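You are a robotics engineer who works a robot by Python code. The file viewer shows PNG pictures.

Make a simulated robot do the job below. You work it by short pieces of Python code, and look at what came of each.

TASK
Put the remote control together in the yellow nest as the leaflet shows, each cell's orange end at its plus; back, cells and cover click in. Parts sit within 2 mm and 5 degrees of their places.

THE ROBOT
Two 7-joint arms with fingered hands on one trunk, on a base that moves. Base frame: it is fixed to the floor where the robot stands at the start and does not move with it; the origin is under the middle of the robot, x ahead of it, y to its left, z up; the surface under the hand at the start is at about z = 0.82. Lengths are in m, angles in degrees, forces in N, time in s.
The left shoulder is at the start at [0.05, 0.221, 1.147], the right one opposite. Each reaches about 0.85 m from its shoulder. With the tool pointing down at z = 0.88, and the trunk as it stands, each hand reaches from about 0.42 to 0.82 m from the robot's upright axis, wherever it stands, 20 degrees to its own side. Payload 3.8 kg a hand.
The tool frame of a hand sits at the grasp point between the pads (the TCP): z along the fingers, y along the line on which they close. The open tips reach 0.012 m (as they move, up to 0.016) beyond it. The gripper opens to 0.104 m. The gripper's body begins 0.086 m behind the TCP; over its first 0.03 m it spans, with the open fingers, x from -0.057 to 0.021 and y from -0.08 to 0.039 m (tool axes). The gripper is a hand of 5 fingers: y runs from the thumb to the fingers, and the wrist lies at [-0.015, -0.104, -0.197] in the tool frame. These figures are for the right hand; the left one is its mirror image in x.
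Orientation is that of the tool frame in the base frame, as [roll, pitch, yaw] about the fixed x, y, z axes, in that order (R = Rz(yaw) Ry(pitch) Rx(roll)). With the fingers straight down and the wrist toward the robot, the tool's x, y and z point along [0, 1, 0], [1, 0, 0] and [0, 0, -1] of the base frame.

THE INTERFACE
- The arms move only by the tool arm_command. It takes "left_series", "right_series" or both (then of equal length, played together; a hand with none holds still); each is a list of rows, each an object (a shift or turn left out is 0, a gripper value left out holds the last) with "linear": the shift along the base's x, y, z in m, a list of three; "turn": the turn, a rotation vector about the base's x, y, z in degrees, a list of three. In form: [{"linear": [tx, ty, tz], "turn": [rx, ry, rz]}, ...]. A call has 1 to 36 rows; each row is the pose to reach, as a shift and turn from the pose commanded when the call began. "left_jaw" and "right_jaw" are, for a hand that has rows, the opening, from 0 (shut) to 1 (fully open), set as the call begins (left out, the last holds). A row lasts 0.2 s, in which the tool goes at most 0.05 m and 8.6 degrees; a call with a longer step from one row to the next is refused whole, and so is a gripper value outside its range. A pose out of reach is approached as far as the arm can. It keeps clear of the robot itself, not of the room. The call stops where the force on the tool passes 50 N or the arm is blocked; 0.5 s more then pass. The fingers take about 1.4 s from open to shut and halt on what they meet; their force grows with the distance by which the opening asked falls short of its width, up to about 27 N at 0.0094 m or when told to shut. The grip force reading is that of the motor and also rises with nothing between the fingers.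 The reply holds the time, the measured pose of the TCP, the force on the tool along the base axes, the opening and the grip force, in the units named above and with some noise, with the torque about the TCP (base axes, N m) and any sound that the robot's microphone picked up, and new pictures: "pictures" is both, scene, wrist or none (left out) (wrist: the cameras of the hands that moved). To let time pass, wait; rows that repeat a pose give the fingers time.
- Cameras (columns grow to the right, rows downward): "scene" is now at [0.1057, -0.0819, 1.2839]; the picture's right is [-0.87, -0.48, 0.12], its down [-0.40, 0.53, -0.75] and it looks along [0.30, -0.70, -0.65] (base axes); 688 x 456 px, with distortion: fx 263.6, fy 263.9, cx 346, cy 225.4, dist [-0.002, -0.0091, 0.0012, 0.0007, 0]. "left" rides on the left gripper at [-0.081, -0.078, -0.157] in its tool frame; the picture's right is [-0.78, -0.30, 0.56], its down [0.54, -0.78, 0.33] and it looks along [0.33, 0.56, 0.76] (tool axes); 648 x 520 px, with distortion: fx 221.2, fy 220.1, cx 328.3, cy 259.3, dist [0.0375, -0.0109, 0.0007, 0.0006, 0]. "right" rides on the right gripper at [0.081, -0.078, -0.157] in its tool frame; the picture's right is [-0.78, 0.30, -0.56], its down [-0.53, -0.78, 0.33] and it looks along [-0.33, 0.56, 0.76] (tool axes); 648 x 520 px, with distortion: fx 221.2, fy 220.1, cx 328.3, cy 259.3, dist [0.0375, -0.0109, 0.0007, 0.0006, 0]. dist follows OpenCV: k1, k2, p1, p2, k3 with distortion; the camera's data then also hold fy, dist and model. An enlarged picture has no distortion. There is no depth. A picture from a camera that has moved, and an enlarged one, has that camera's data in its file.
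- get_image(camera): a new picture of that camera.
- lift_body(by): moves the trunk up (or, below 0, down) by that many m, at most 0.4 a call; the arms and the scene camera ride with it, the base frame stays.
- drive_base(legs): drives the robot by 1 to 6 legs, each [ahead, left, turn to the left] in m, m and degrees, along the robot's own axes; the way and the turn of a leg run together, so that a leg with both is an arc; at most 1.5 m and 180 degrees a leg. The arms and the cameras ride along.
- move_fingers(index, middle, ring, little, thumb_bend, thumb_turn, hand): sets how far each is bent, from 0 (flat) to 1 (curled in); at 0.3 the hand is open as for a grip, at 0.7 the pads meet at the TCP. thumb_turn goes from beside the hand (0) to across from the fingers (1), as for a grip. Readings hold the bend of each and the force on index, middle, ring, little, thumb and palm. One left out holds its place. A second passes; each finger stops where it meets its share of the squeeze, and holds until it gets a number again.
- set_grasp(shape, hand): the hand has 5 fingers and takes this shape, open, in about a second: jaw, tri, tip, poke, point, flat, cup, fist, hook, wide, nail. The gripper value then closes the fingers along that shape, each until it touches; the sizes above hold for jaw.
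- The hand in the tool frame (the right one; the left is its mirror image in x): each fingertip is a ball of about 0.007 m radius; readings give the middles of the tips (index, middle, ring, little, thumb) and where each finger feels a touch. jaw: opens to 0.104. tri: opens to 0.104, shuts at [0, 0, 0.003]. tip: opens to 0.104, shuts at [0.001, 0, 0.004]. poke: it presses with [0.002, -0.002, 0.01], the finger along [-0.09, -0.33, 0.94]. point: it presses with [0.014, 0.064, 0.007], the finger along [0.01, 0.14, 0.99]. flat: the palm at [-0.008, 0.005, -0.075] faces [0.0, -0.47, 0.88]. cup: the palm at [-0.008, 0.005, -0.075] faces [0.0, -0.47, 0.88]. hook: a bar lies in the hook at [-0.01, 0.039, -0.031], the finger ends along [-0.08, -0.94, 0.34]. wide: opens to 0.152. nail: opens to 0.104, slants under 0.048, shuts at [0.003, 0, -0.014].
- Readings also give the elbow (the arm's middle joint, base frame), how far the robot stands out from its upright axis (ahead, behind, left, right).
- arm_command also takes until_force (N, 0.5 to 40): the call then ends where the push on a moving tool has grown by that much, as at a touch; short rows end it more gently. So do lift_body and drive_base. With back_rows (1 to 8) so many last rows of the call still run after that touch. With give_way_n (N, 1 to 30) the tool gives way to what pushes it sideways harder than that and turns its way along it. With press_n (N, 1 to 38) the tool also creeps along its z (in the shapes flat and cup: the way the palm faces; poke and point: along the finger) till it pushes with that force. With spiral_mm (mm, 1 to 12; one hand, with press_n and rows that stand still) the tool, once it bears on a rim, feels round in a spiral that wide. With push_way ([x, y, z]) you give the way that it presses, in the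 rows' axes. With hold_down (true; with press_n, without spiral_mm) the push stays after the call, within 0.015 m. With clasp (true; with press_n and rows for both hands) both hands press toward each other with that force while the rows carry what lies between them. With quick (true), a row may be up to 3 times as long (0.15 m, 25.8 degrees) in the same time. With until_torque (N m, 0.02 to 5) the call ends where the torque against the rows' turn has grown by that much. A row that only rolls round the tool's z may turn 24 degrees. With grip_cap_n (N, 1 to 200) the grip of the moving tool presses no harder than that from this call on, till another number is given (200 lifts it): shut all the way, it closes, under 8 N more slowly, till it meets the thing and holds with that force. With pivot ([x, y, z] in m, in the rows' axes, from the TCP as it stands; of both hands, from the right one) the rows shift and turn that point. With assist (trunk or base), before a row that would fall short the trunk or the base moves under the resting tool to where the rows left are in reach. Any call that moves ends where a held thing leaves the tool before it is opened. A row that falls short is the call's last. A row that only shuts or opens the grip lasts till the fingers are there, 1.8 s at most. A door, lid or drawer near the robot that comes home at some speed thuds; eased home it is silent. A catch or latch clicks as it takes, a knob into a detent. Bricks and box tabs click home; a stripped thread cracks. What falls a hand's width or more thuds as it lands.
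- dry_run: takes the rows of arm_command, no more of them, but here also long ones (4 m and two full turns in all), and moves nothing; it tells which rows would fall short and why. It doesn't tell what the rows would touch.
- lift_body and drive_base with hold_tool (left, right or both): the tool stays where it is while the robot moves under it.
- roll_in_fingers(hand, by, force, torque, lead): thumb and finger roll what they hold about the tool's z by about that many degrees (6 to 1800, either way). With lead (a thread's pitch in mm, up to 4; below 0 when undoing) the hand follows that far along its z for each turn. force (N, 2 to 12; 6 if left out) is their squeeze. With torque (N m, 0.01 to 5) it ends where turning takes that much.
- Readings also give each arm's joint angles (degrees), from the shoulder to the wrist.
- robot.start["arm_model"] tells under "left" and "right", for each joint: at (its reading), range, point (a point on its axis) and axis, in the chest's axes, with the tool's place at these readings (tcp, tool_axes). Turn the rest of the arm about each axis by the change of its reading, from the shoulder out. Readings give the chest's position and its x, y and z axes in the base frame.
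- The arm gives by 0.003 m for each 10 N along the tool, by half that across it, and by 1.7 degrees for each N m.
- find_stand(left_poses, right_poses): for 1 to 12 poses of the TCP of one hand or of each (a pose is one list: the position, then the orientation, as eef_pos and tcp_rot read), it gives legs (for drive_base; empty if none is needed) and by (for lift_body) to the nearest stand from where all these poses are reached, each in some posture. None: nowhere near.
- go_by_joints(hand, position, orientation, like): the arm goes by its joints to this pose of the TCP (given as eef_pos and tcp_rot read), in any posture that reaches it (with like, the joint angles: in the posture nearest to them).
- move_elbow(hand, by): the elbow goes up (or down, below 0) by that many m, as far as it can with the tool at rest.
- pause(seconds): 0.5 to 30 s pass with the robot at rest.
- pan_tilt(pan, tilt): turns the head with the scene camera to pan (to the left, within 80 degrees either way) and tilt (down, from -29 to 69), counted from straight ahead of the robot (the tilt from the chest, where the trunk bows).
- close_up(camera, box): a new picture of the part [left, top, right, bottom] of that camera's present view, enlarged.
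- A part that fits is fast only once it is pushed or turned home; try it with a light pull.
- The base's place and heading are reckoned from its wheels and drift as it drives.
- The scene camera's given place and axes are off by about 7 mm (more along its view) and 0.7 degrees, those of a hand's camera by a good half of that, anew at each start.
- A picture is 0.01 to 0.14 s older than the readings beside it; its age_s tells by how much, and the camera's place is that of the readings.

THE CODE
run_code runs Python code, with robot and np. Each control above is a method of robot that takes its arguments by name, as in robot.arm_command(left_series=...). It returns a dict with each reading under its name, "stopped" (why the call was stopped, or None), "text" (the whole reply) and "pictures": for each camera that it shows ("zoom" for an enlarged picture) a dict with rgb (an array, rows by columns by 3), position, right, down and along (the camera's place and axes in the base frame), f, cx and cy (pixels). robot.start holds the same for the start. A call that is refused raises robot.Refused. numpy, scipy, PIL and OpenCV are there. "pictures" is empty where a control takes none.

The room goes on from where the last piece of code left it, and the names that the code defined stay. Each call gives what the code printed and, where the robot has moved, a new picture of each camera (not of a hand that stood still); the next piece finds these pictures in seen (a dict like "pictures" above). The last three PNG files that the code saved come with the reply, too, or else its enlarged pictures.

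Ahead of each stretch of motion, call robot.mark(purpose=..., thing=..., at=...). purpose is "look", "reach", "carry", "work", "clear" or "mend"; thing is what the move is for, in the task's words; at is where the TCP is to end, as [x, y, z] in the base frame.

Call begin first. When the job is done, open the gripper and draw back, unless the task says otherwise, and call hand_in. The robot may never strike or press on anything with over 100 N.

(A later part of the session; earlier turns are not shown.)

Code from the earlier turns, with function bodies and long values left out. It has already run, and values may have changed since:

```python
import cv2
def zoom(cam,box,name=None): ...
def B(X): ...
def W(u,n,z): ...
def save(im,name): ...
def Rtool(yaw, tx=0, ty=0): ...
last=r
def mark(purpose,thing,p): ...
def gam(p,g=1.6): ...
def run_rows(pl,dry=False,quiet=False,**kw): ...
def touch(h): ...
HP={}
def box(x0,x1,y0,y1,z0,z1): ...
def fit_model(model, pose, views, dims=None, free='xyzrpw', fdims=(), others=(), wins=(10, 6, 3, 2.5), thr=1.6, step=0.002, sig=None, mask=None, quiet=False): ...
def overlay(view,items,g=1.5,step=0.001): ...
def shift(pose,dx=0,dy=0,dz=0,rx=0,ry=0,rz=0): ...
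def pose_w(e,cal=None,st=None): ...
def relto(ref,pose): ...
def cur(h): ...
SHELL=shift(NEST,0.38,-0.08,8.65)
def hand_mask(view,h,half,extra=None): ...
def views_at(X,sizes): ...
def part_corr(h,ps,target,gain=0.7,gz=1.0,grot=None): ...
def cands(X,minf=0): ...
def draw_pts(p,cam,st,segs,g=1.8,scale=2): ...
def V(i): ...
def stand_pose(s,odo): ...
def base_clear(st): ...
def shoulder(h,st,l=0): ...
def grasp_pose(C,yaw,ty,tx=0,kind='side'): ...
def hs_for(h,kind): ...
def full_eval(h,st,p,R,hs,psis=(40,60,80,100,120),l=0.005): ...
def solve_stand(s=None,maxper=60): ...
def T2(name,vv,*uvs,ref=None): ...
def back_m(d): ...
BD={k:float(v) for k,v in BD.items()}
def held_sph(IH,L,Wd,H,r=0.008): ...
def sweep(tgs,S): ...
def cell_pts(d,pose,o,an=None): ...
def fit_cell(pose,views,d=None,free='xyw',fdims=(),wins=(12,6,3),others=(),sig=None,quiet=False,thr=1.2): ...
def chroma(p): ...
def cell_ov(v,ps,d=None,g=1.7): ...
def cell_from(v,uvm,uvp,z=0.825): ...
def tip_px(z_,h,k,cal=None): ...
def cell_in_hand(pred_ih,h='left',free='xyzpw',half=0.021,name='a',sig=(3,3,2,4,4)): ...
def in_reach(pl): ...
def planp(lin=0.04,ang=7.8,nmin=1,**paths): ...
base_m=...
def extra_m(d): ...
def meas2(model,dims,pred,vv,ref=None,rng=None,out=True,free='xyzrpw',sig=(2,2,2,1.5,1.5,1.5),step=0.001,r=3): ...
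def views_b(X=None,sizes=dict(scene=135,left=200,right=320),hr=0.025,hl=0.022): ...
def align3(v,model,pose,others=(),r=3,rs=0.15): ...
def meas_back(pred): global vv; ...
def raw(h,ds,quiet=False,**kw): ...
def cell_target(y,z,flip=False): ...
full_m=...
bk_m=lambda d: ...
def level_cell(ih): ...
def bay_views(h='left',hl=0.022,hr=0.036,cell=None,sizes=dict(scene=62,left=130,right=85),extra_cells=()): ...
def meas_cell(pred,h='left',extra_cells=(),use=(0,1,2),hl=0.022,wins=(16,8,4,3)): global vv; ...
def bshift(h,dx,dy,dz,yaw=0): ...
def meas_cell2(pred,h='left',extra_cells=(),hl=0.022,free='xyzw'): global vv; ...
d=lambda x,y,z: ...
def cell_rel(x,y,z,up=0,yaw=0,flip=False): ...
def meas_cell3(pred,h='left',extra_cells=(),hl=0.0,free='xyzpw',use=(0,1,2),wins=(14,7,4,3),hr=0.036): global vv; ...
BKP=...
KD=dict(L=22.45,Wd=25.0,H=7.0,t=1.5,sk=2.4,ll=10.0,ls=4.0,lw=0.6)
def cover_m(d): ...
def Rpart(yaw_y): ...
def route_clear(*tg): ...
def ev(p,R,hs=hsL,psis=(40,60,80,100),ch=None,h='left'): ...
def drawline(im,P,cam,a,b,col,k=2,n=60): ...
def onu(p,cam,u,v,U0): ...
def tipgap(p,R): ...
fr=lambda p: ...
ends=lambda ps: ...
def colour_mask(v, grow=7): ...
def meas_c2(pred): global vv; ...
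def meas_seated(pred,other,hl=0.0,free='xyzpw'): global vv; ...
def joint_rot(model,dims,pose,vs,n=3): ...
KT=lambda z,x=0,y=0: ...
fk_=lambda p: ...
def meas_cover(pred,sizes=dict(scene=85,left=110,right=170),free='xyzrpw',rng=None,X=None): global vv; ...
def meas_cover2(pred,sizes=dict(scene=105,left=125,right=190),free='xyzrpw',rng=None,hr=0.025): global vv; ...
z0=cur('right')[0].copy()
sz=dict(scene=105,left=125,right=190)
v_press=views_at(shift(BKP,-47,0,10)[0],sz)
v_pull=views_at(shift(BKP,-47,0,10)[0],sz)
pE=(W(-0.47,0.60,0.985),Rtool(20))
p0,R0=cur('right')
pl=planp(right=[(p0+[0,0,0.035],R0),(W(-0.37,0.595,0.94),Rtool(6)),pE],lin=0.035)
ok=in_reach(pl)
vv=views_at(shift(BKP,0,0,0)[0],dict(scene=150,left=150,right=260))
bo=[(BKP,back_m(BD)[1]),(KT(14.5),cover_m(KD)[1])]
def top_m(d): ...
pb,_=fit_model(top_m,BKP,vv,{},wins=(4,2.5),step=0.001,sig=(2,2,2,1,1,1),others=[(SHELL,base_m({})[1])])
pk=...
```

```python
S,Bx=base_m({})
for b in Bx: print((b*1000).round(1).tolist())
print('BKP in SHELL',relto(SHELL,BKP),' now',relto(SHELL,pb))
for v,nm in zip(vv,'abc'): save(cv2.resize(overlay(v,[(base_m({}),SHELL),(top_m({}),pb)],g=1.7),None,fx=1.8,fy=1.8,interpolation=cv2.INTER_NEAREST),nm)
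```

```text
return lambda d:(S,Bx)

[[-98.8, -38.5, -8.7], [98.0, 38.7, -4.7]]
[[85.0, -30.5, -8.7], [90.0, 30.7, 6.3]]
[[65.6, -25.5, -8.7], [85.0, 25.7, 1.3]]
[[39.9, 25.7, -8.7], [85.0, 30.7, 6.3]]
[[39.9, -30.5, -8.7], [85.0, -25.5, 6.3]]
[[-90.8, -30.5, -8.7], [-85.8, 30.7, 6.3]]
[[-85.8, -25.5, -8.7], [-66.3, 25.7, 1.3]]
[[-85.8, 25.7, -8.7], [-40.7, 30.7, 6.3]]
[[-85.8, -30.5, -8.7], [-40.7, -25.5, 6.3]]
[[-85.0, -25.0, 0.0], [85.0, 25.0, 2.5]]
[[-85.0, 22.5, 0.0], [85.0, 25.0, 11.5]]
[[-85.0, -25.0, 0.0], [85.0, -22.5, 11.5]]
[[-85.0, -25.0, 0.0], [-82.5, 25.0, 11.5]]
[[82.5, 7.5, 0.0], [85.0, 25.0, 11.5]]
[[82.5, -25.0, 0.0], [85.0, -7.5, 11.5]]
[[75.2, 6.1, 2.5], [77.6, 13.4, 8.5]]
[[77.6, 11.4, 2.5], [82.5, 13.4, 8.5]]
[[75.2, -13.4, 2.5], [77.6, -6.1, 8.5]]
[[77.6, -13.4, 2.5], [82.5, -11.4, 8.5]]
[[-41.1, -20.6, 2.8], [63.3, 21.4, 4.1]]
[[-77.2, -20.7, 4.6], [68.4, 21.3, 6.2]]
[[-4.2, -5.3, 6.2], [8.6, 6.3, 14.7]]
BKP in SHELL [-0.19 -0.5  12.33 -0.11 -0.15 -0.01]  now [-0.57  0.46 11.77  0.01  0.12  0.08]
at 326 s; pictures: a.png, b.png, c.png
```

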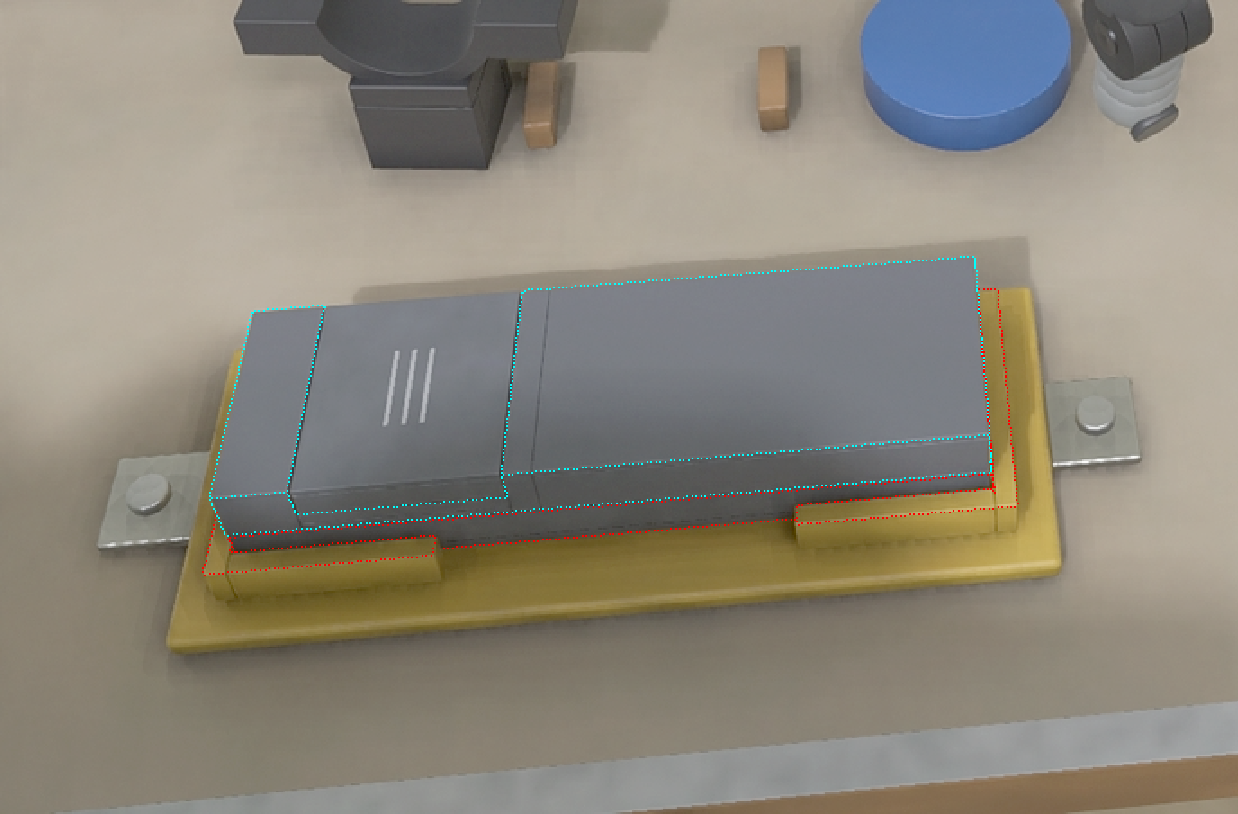

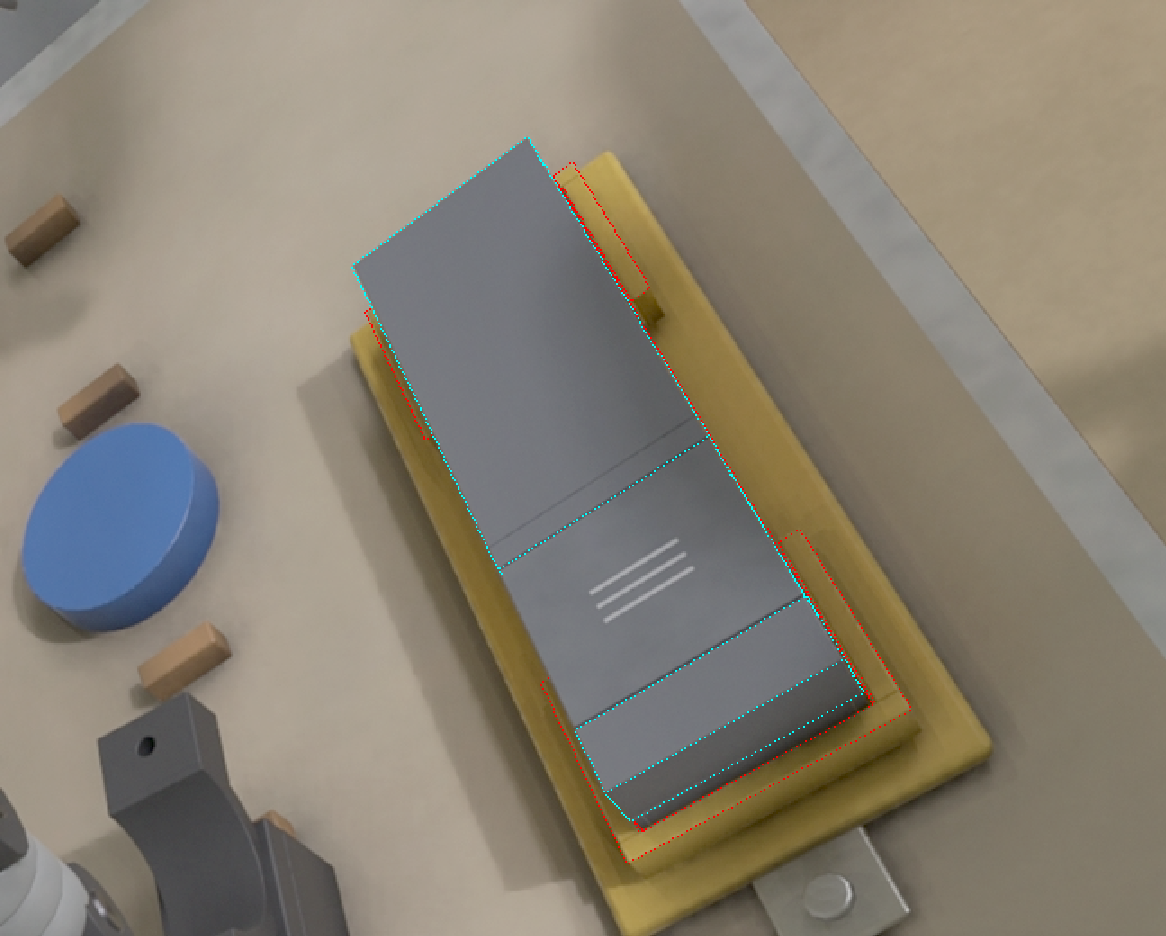

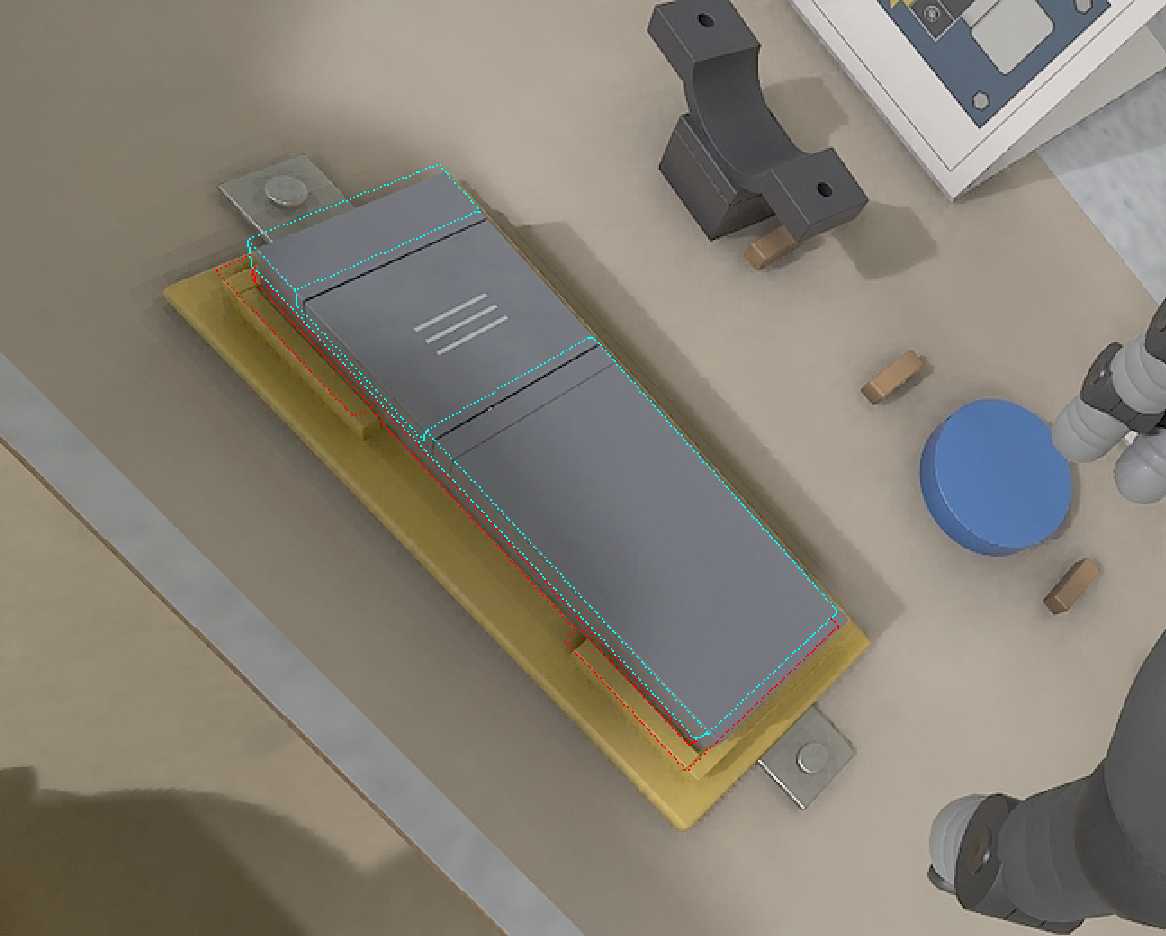

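```python
print([align3(v,full_m,SHELL,[bo[1]],r=3) for v in vv])
def nest_m(d):
    S,Bx=full_m({}); return [s for s in S if max(s[0][2],s[1][2])<0.0066 and (min(abs(s[0][1]),abs(s[1][1]))>0.0253 or min(abs(s[0][0]),abs(s[1][0]))>0.0856)],Bx
for v in vv:
    (t,R),_=fit_model(nest_m,SHELL,[v],{},free='xyzw',sig=(1,1,1,0.15),wins=(3,2.5),step=0.001,quiet=True)
    Rc,tc=pose_w(dict(p=v[0],cam=v[1],stand=v[2])); D=SHELL[1]@R.T; v[0]['_fix']=(D@Rc,SHELL[0]+D@(tc-t))
pb,_=fit_model(top_m,BKP,vv,{},wins=(4,2.5),step=0.001,sig=(2,2,2,1,1,1),others=[(SHELL,base_m({})[1])])
print('back in the nest frame (nest middle is x -0.4, y 0.1)',relto(SHELL,pb))
pk,_=fit_model(cover_m,shift(pb,-45.53,0,14.5),vv,KD,wins=(3,2.5),step=0.001,sig=(2,2,2,1,1,1),others=[(pb,back_m(BD)[1])])
print('cover vs back',relto(shift(pb,-45.53,0,14.5),pk))
save(cv2.resize(overlay(vv[2],[(nest_m({}),SHELL),(top_m({}),pb),(cover_m(KD),pk)],g=1.7),None,fx=1.6,fy=1.6,interpolation=cv2.INTER_NEAREST),'a')
z_=zoom('scene',[425,190,490,232]); save(gam(z_,1.3),'b')
print({h:(B(cur(h)[0]).round(3),last[h+'_finger forces']) for h in ('left','right')})
```

```text
[array([-0.28, -1.74,  2.11,  0.  ,  0.  ,  0.21]), array([0.03, 0.09, 0.56, 0.  , 0.  , 0.06]), array([ 0.15, -0.37, -0.19,  0.  ,  0.  ,  0.08])]
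fit [-370.8  594.4  840.5] yaw -89.44 pitch(x end up) 0.1 roll(y side up) -0.8 {} n 2119 inl 0.82 med 0.44
back in the nest frame (nest middle is x -0.4, y 0.1) [-0.71 -0.46 12.67 -0.76 -0.06 -0.04]
fit [-325.3  594.   855.4] yaw -89.40 pitch(x end up) 1.0 roll(y side up) -0.3 {} n 1098 inl 0.96 med 0.21
cover vs back [ 0.05 -0.1   0.44  0.42 -0.93  0.03]
{'left': (array([-0.172,  0.655,  1.001]), [0.0, 0.0, 0.1, 0.0, 0.0, 0.0]), 'right': (array([-0.469,  0.6  ,  0.983]), [0.0, 0.0, 0.0, 0.0, 0.0, 0.1])}
at 326 s; pictures: a.png, b.png
```

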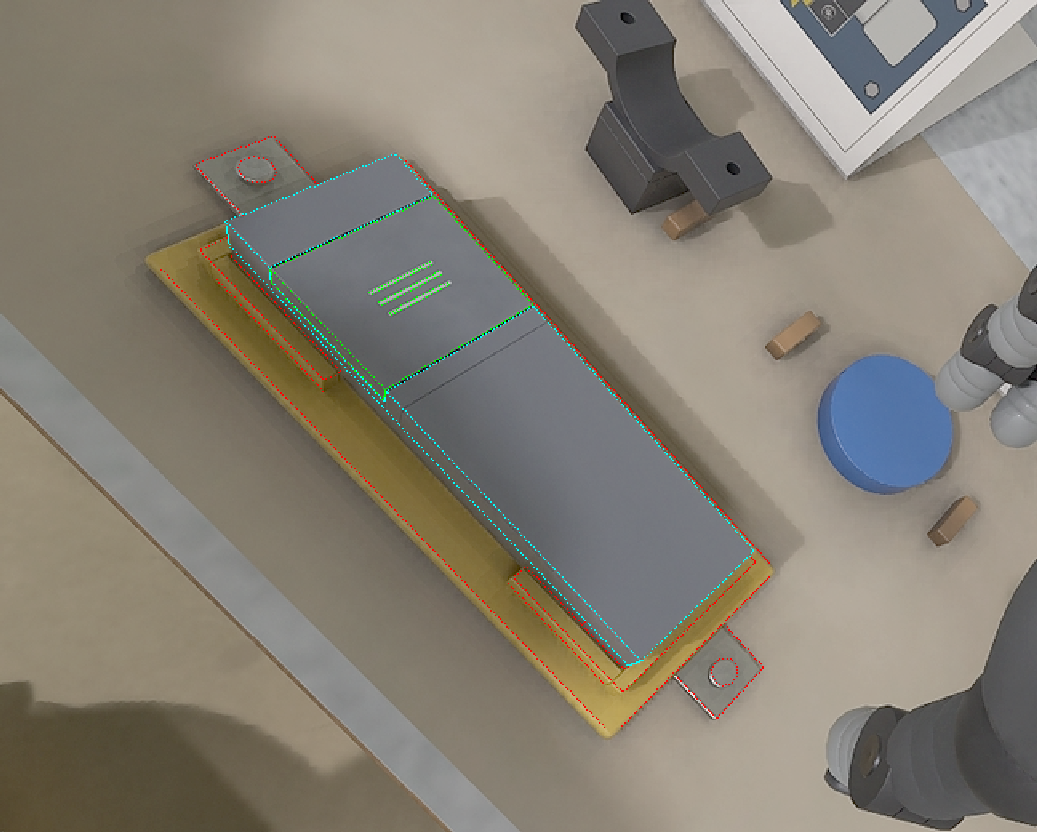

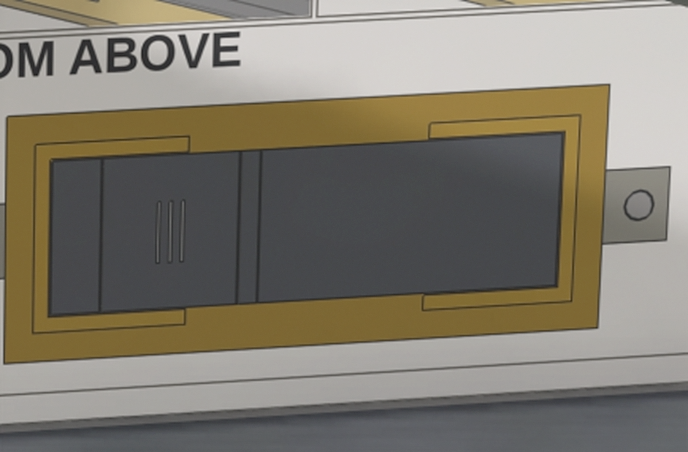

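Request:
hand_in()

```text
Handed in.
```

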